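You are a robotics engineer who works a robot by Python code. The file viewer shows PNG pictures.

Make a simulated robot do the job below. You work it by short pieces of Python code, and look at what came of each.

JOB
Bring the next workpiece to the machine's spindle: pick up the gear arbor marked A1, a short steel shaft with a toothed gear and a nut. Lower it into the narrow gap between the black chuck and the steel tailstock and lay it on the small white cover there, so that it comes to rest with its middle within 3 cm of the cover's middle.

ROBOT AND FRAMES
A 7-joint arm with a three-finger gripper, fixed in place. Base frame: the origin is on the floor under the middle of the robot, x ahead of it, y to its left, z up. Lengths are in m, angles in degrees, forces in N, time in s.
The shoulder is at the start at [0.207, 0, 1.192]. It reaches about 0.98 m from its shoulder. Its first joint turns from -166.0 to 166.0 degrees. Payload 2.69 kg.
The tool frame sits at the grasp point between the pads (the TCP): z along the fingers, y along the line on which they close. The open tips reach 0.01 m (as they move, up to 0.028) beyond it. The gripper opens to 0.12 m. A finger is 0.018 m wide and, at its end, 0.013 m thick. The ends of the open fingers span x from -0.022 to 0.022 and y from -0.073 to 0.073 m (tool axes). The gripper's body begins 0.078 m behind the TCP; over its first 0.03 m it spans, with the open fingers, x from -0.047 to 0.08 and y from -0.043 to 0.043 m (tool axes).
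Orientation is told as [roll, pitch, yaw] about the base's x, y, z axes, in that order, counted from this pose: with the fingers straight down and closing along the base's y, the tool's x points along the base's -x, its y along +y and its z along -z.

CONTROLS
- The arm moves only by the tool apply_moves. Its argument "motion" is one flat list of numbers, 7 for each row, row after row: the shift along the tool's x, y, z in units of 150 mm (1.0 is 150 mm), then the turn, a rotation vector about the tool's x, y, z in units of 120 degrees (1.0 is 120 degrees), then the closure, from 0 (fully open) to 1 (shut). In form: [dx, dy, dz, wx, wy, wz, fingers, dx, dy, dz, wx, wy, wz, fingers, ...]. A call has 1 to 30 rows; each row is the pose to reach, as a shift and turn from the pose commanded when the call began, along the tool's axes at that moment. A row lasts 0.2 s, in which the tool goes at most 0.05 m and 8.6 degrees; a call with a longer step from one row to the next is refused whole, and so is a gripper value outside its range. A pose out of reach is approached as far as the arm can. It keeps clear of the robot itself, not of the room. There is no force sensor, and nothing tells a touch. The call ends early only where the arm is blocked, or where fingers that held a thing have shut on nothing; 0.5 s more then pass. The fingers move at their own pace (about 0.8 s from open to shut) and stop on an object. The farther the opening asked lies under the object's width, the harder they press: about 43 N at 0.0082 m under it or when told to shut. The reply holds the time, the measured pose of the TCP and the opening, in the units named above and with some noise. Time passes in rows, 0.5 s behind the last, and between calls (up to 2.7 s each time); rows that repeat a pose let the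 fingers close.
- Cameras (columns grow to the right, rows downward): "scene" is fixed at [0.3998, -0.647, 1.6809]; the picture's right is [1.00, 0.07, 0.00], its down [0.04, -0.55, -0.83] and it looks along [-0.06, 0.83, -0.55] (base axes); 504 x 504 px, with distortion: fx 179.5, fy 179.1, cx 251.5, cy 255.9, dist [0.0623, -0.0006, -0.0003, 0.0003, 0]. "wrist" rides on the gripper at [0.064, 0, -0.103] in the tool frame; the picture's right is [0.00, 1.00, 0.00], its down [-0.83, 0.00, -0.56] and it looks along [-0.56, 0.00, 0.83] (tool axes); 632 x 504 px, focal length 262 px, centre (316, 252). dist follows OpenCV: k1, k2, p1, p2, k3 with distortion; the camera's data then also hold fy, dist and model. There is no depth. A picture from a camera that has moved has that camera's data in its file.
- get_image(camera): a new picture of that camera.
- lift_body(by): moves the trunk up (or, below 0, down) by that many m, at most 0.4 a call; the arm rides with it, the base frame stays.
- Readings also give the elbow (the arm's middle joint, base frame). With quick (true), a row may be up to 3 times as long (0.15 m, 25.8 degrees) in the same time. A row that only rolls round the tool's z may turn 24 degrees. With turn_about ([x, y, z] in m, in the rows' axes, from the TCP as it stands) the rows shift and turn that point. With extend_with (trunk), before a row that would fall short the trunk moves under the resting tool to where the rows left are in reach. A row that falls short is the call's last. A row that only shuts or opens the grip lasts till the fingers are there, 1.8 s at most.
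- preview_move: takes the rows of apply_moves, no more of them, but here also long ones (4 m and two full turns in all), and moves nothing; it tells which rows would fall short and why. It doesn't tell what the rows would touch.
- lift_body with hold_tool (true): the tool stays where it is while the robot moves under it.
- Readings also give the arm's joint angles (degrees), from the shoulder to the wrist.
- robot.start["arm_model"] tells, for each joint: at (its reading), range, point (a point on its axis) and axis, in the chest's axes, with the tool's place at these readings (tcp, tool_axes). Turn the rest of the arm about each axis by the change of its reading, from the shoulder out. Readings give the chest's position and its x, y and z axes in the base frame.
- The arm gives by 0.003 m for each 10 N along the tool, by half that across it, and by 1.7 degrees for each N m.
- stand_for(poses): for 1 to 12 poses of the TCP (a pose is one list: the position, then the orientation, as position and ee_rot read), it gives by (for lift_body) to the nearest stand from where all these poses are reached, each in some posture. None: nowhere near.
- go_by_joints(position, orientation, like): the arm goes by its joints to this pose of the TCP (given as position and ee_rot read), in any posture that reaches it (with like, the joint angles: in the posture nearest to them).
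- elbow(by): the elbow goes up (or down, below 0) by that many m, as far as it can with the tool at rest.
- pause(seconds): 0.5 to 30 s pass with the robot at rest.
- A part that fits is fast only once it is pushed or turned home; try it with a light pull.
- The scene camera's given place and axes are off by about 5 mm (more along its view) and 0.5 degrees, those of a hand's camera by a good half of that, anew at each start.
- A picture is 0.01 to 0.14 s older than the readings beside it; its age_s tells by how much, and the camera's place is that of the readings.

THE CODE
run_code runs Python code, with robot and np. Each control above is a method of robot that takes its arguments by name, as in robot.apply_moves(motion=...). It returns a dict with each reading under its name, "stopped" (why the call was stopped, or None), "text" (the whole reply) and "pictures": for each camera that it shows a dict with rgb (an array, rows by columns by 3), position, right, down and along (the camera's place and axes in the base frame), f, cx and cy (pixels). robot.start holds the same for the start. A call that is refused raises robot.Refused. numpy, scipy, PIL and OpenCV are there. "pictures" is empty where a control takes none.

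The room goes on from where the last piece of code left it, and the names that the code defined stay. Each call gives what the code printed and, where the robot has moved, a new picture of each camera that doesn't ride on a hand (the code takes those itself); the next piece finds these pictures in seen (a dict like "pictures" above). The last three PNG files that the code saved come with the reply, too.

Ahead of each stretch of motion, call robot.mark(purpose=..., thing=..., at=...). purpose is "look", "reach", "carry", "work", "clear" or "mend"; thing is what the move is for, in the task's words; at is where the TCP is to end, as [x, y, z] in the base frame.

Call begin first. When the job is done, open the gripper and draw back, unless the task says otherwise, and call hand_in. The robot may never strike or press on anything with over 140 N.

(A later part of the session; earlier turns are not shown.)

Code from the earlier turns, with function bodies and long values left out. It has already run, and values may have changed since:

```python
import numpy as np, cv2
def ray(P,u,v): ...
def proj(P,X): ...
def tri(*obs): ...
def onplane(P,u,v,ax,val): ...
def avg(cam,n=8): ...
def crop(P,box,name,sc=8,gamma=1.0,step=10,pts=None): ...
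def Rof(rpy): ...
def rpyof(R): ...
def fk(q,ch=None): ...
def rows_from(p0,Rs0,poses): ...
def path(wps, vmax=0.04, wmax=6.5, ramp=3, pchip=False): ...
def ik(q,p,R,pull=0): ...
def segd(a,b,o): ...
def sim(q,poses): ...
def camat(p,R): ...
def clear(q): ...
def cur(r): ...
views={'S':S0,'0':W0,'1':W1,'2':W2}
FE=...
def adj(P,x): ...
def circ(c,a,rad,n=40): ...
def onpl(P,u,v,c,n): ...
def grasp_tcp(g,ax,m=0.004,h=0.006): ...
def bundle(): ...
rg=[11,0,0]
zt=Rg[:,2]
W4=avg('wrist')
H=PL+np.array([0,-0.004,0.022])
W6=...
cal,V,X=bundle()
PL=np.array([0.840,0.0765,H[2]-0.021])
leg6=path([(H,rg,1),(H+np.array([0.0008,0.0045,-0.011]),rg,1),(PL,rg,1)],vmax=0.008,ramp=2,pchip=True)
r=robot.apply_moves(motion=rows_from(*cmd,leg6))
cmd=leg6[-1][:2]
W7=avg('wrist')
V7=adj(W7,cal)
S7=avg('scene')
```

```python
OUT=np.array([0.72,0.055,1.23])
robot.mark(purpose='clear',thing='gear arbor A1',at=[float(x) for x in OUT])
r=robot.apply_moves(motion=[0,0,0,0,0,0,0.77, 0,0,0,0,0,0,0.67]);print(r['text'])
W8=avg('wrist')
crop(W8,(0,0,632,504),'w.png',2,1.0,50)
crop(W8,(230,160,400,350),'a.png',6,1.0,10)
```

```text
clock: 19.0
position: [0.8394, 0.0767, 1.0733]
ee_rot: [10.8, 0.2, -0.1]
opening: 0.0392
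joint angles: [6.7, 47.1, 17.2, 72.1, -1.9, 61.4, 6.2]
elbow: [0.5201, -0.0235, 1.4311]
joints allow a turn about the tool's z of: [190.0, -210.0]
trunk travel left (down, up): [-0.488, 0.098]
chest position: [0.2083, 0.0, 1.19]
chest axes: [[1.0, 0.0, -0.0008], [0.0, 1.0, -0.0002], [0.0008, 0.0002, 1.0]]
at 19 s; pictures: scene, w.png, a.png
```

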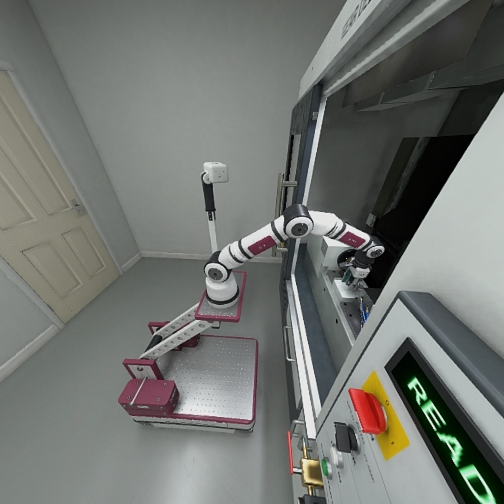

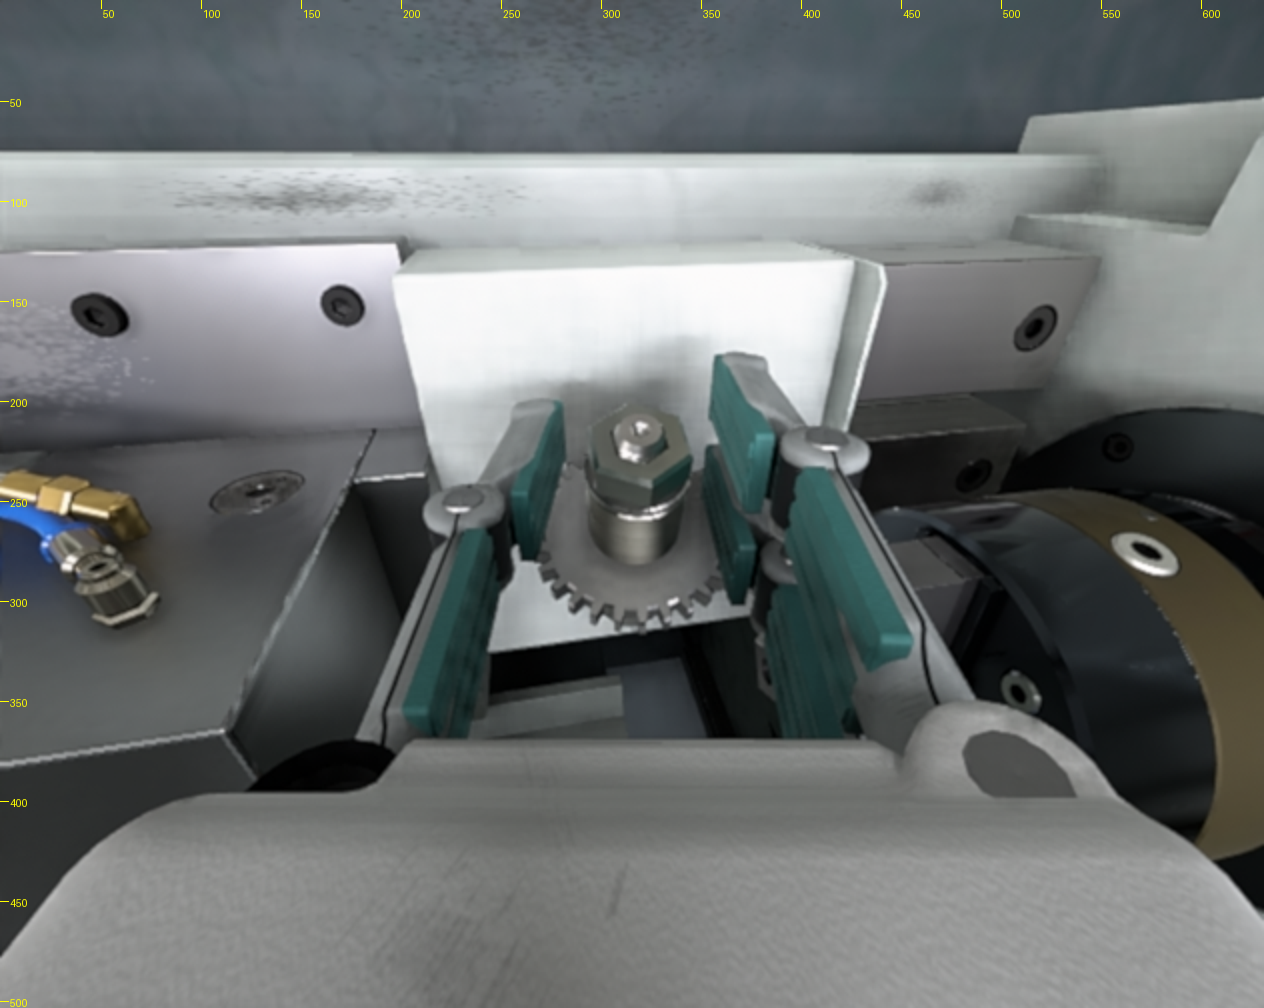

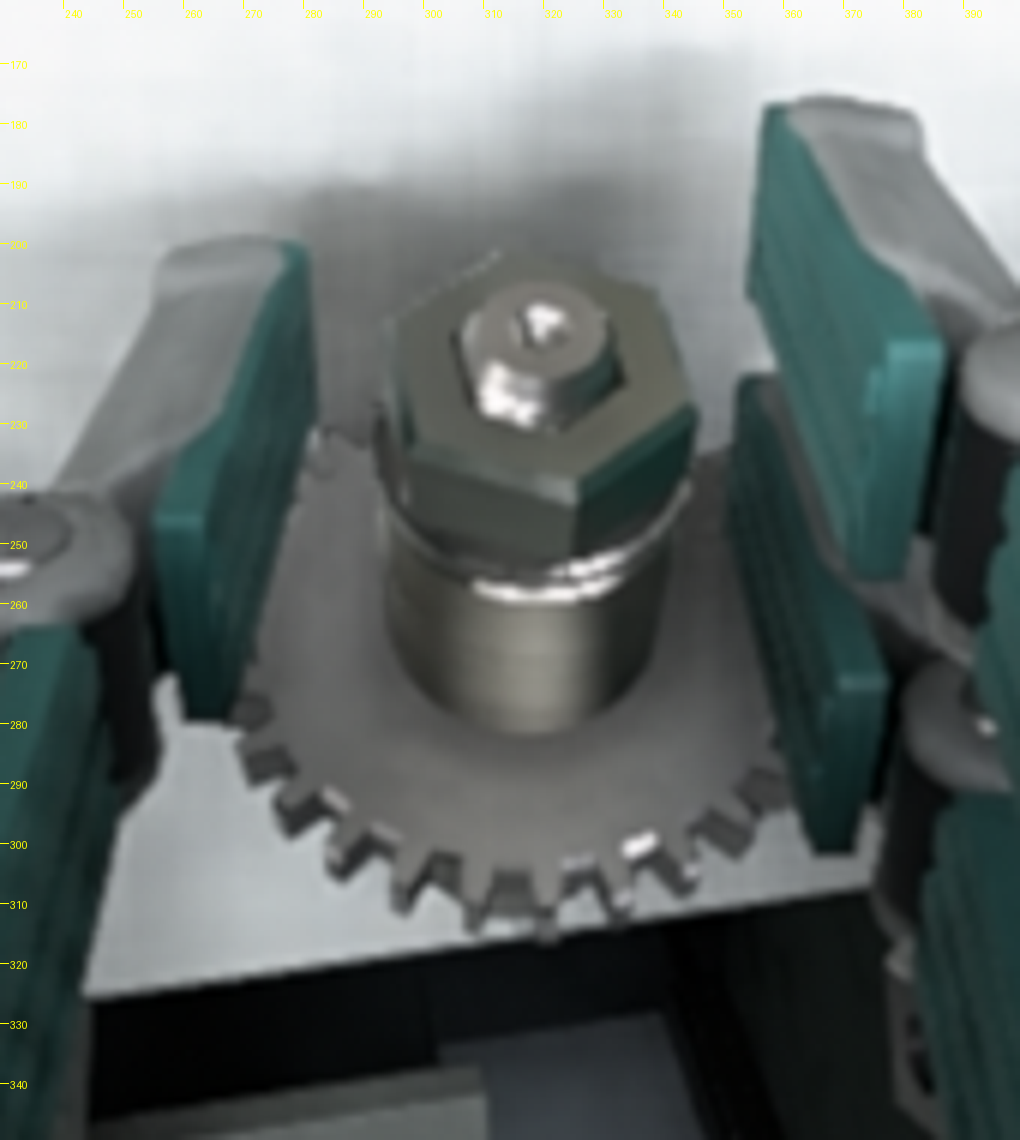

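```python
A=PL-0.04*zt+np.array([-0.012,0,0]);B=PL-0.10*zt+np.array([-0.055,0,0])
leg7=path([(PL,rg,0.67),(A,rg,0.67),(B,[8,0,0],0.5),(OUT,[2,0,0],0)],vmax=lambda s:np.interp(s,[0,0.2,0.5,1],[0.02,0.025,0.04,0.04]),ramp=2,pchip=True)
pv=robot.preview_move(motion=rows_from(*cmd,leg7))['text'];print(pv)
robot.mark(purpose='clear',thing='gear arbor A1',at=[float(x) for x in OUT])
r=robot.apply_moves(motion=rows_from(*cmd,leg7));print(len(leg7),r['text'])
cmd=leg7[-1][:2]
W9=avg('wrist');V9=adj(W9,cal);V8=adj(W8,cal)
mid=np.array([0.875,0.0878,1.019])
stud8=onplane(V8,319.5,213.5,2,1.226-0.1588);print('stud at release',stud8)
cp=proj(V9,np.array([X['cn-'],X['cn+'],X['cf-'],mid,stud8]));print(cp)
crop(W9,(0,0,632,504),'w.png',2,1.0,50)
u,v=cp[3].astype(int)
crop(W9,(u-75,v-70,u+75,v+60),'a.png',8,1.0,10,cp)
S9=avg('scene');crop(S9,(320,250,390,310),'c.png',14,0.8,5)
```

```text
every row is in reach
8 clock: 21.8
position: [0.7209, 0.0534, 1.2294]
ee_rot: [2.2, 0.2, -0.1]
opening: 0.1197
joint angles: [7.2, 21.3, 16.3, 88.6, -3.9, 70.7, 9.5]
elbow: [0.3831, -0.0102, 1.5428]
joints allow a turn about the tool's z of: [170.0, -230.0]
trunk travel left (down, up): [-0.488, 0.098]
chest position: [0.2081, 0.0, 1.19]
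chest axes: [[1.0, 0.0, -0.0006], [0.0, 1.0, -0.0003], [0.0006, 0.0003, 1.0]]
stud at release [0.8283 0.0788 1.0672]
[[284.59182431 210.77347237]
 [385.58550215 209.36957857]
 [289.22348518 294.42549032]
 [332.86700984 256.48251195]
 [330.74022968 247.46612431]]
at 22 s; pictures: scene, w.png, a.png, c.png
```

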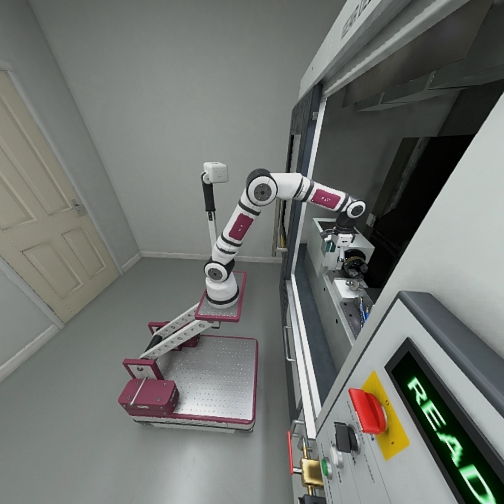

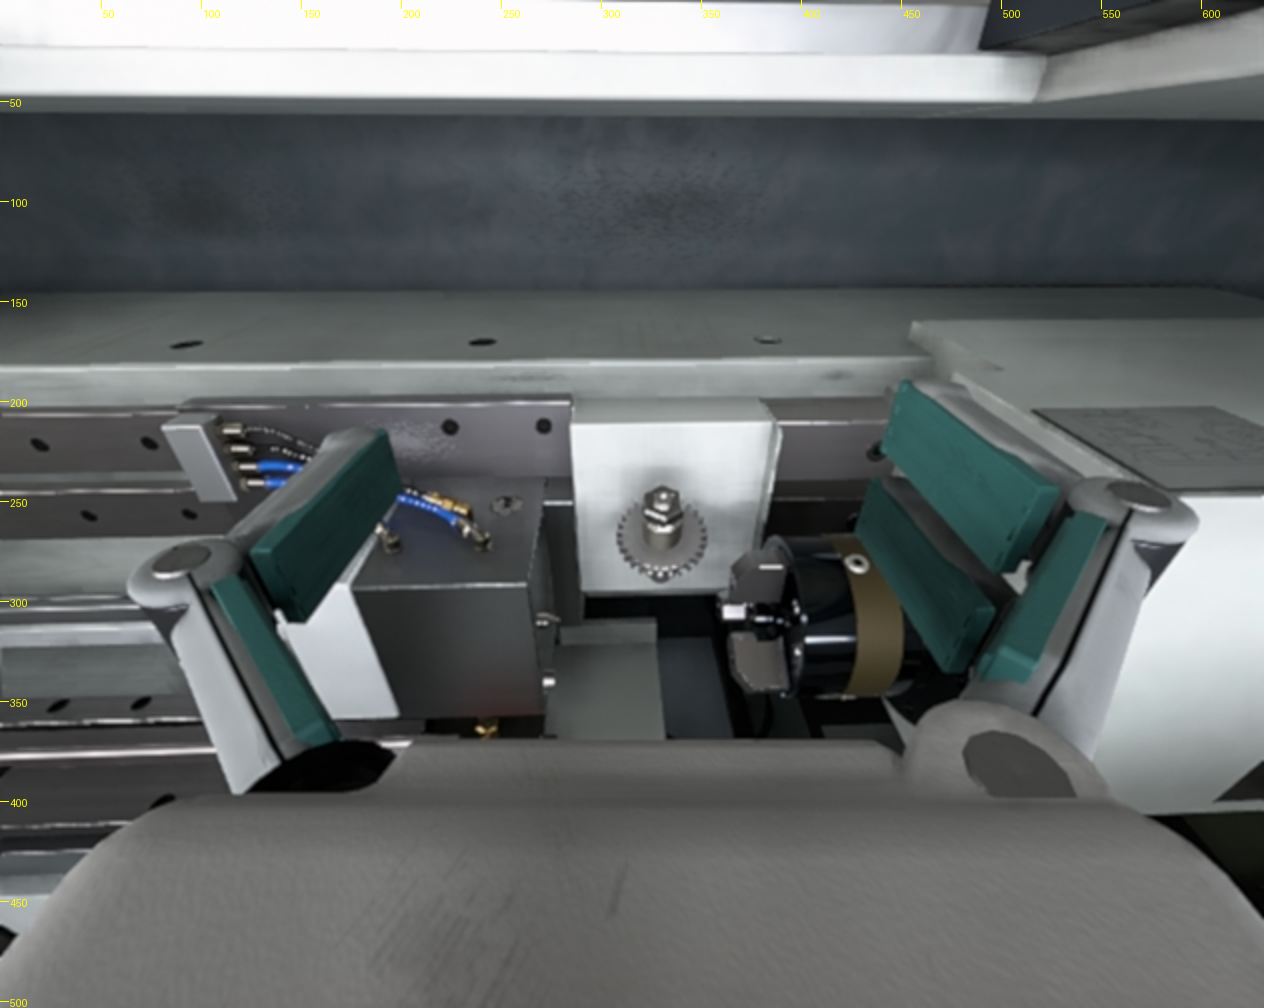

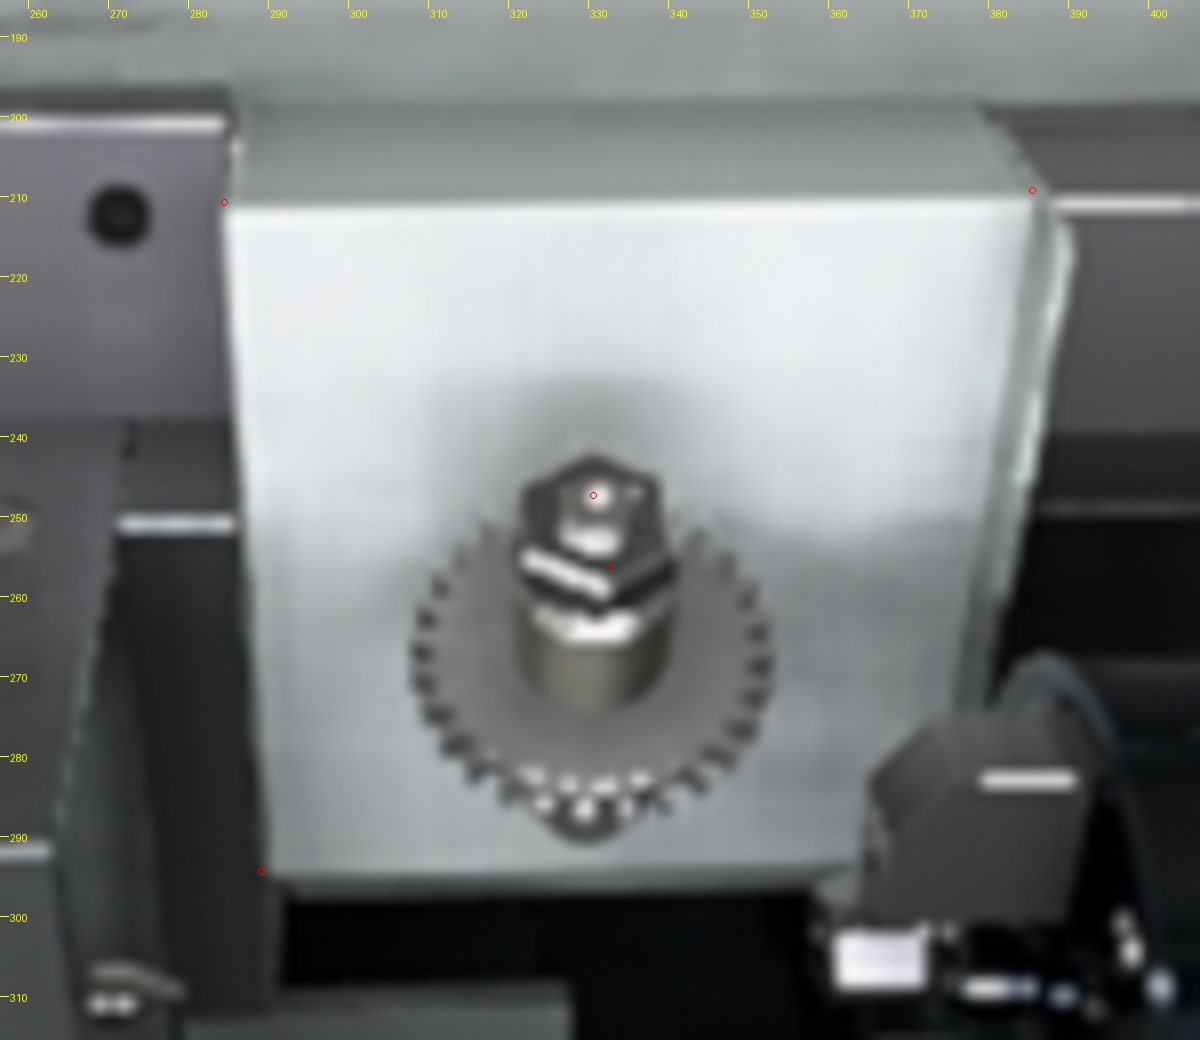

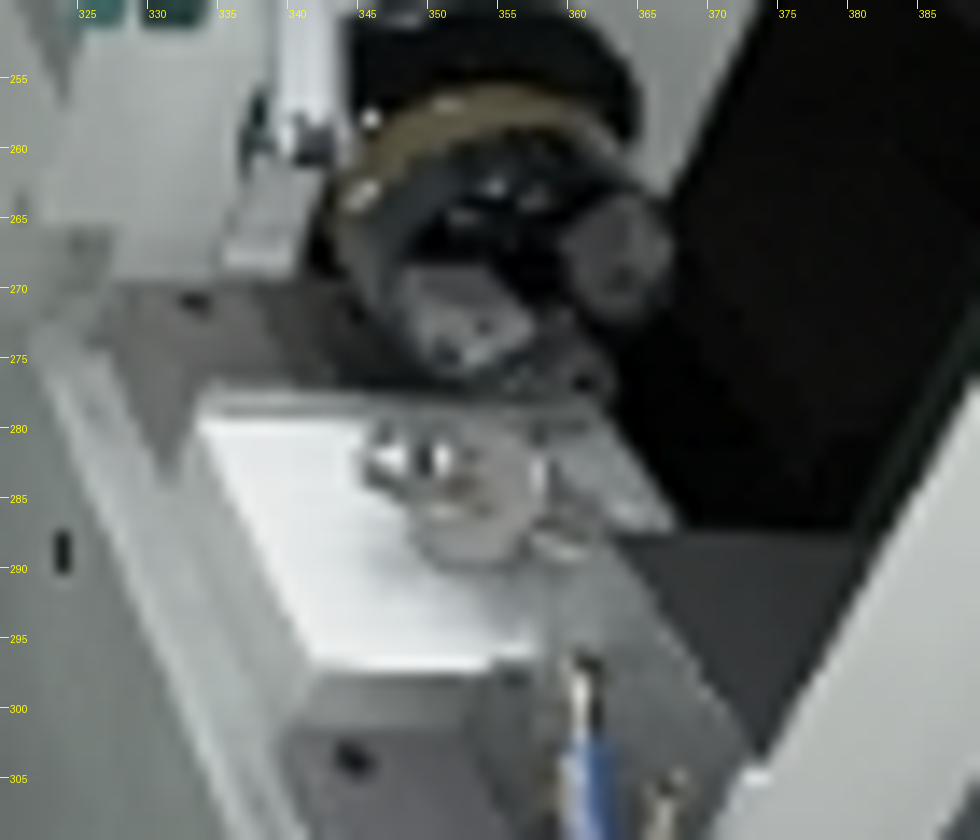

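```python
stud=onplane(V9,331,247.5,2,1.0672);gear=onplane(V9,330.3,267.5,2,1.052);end=onplane(V9,329.5,286,2,1.030)
m=(stud+end)/2
print(stud,gear,end,'middle',m,'offset',m-mid,np.linalg.norm((m-mid)[:2]),'moved since release',np.linalg.norm(stud-stud8))
```

```text
[0.8283 0.0791 1.0672] [0.8702 0.0811 1.052 ] [0.9223 0.0836 1.03  ] middle [0.8753  0.08135 1.0486 ] offset [ 0.0003  -0.00645  0.0296 ] 0.006456972975009261 moved since release 0.0003000000000000086
at 22 s; pictures: none, as the robot has not moved
```

Request:
hand_in()

```text
Handed in.
```

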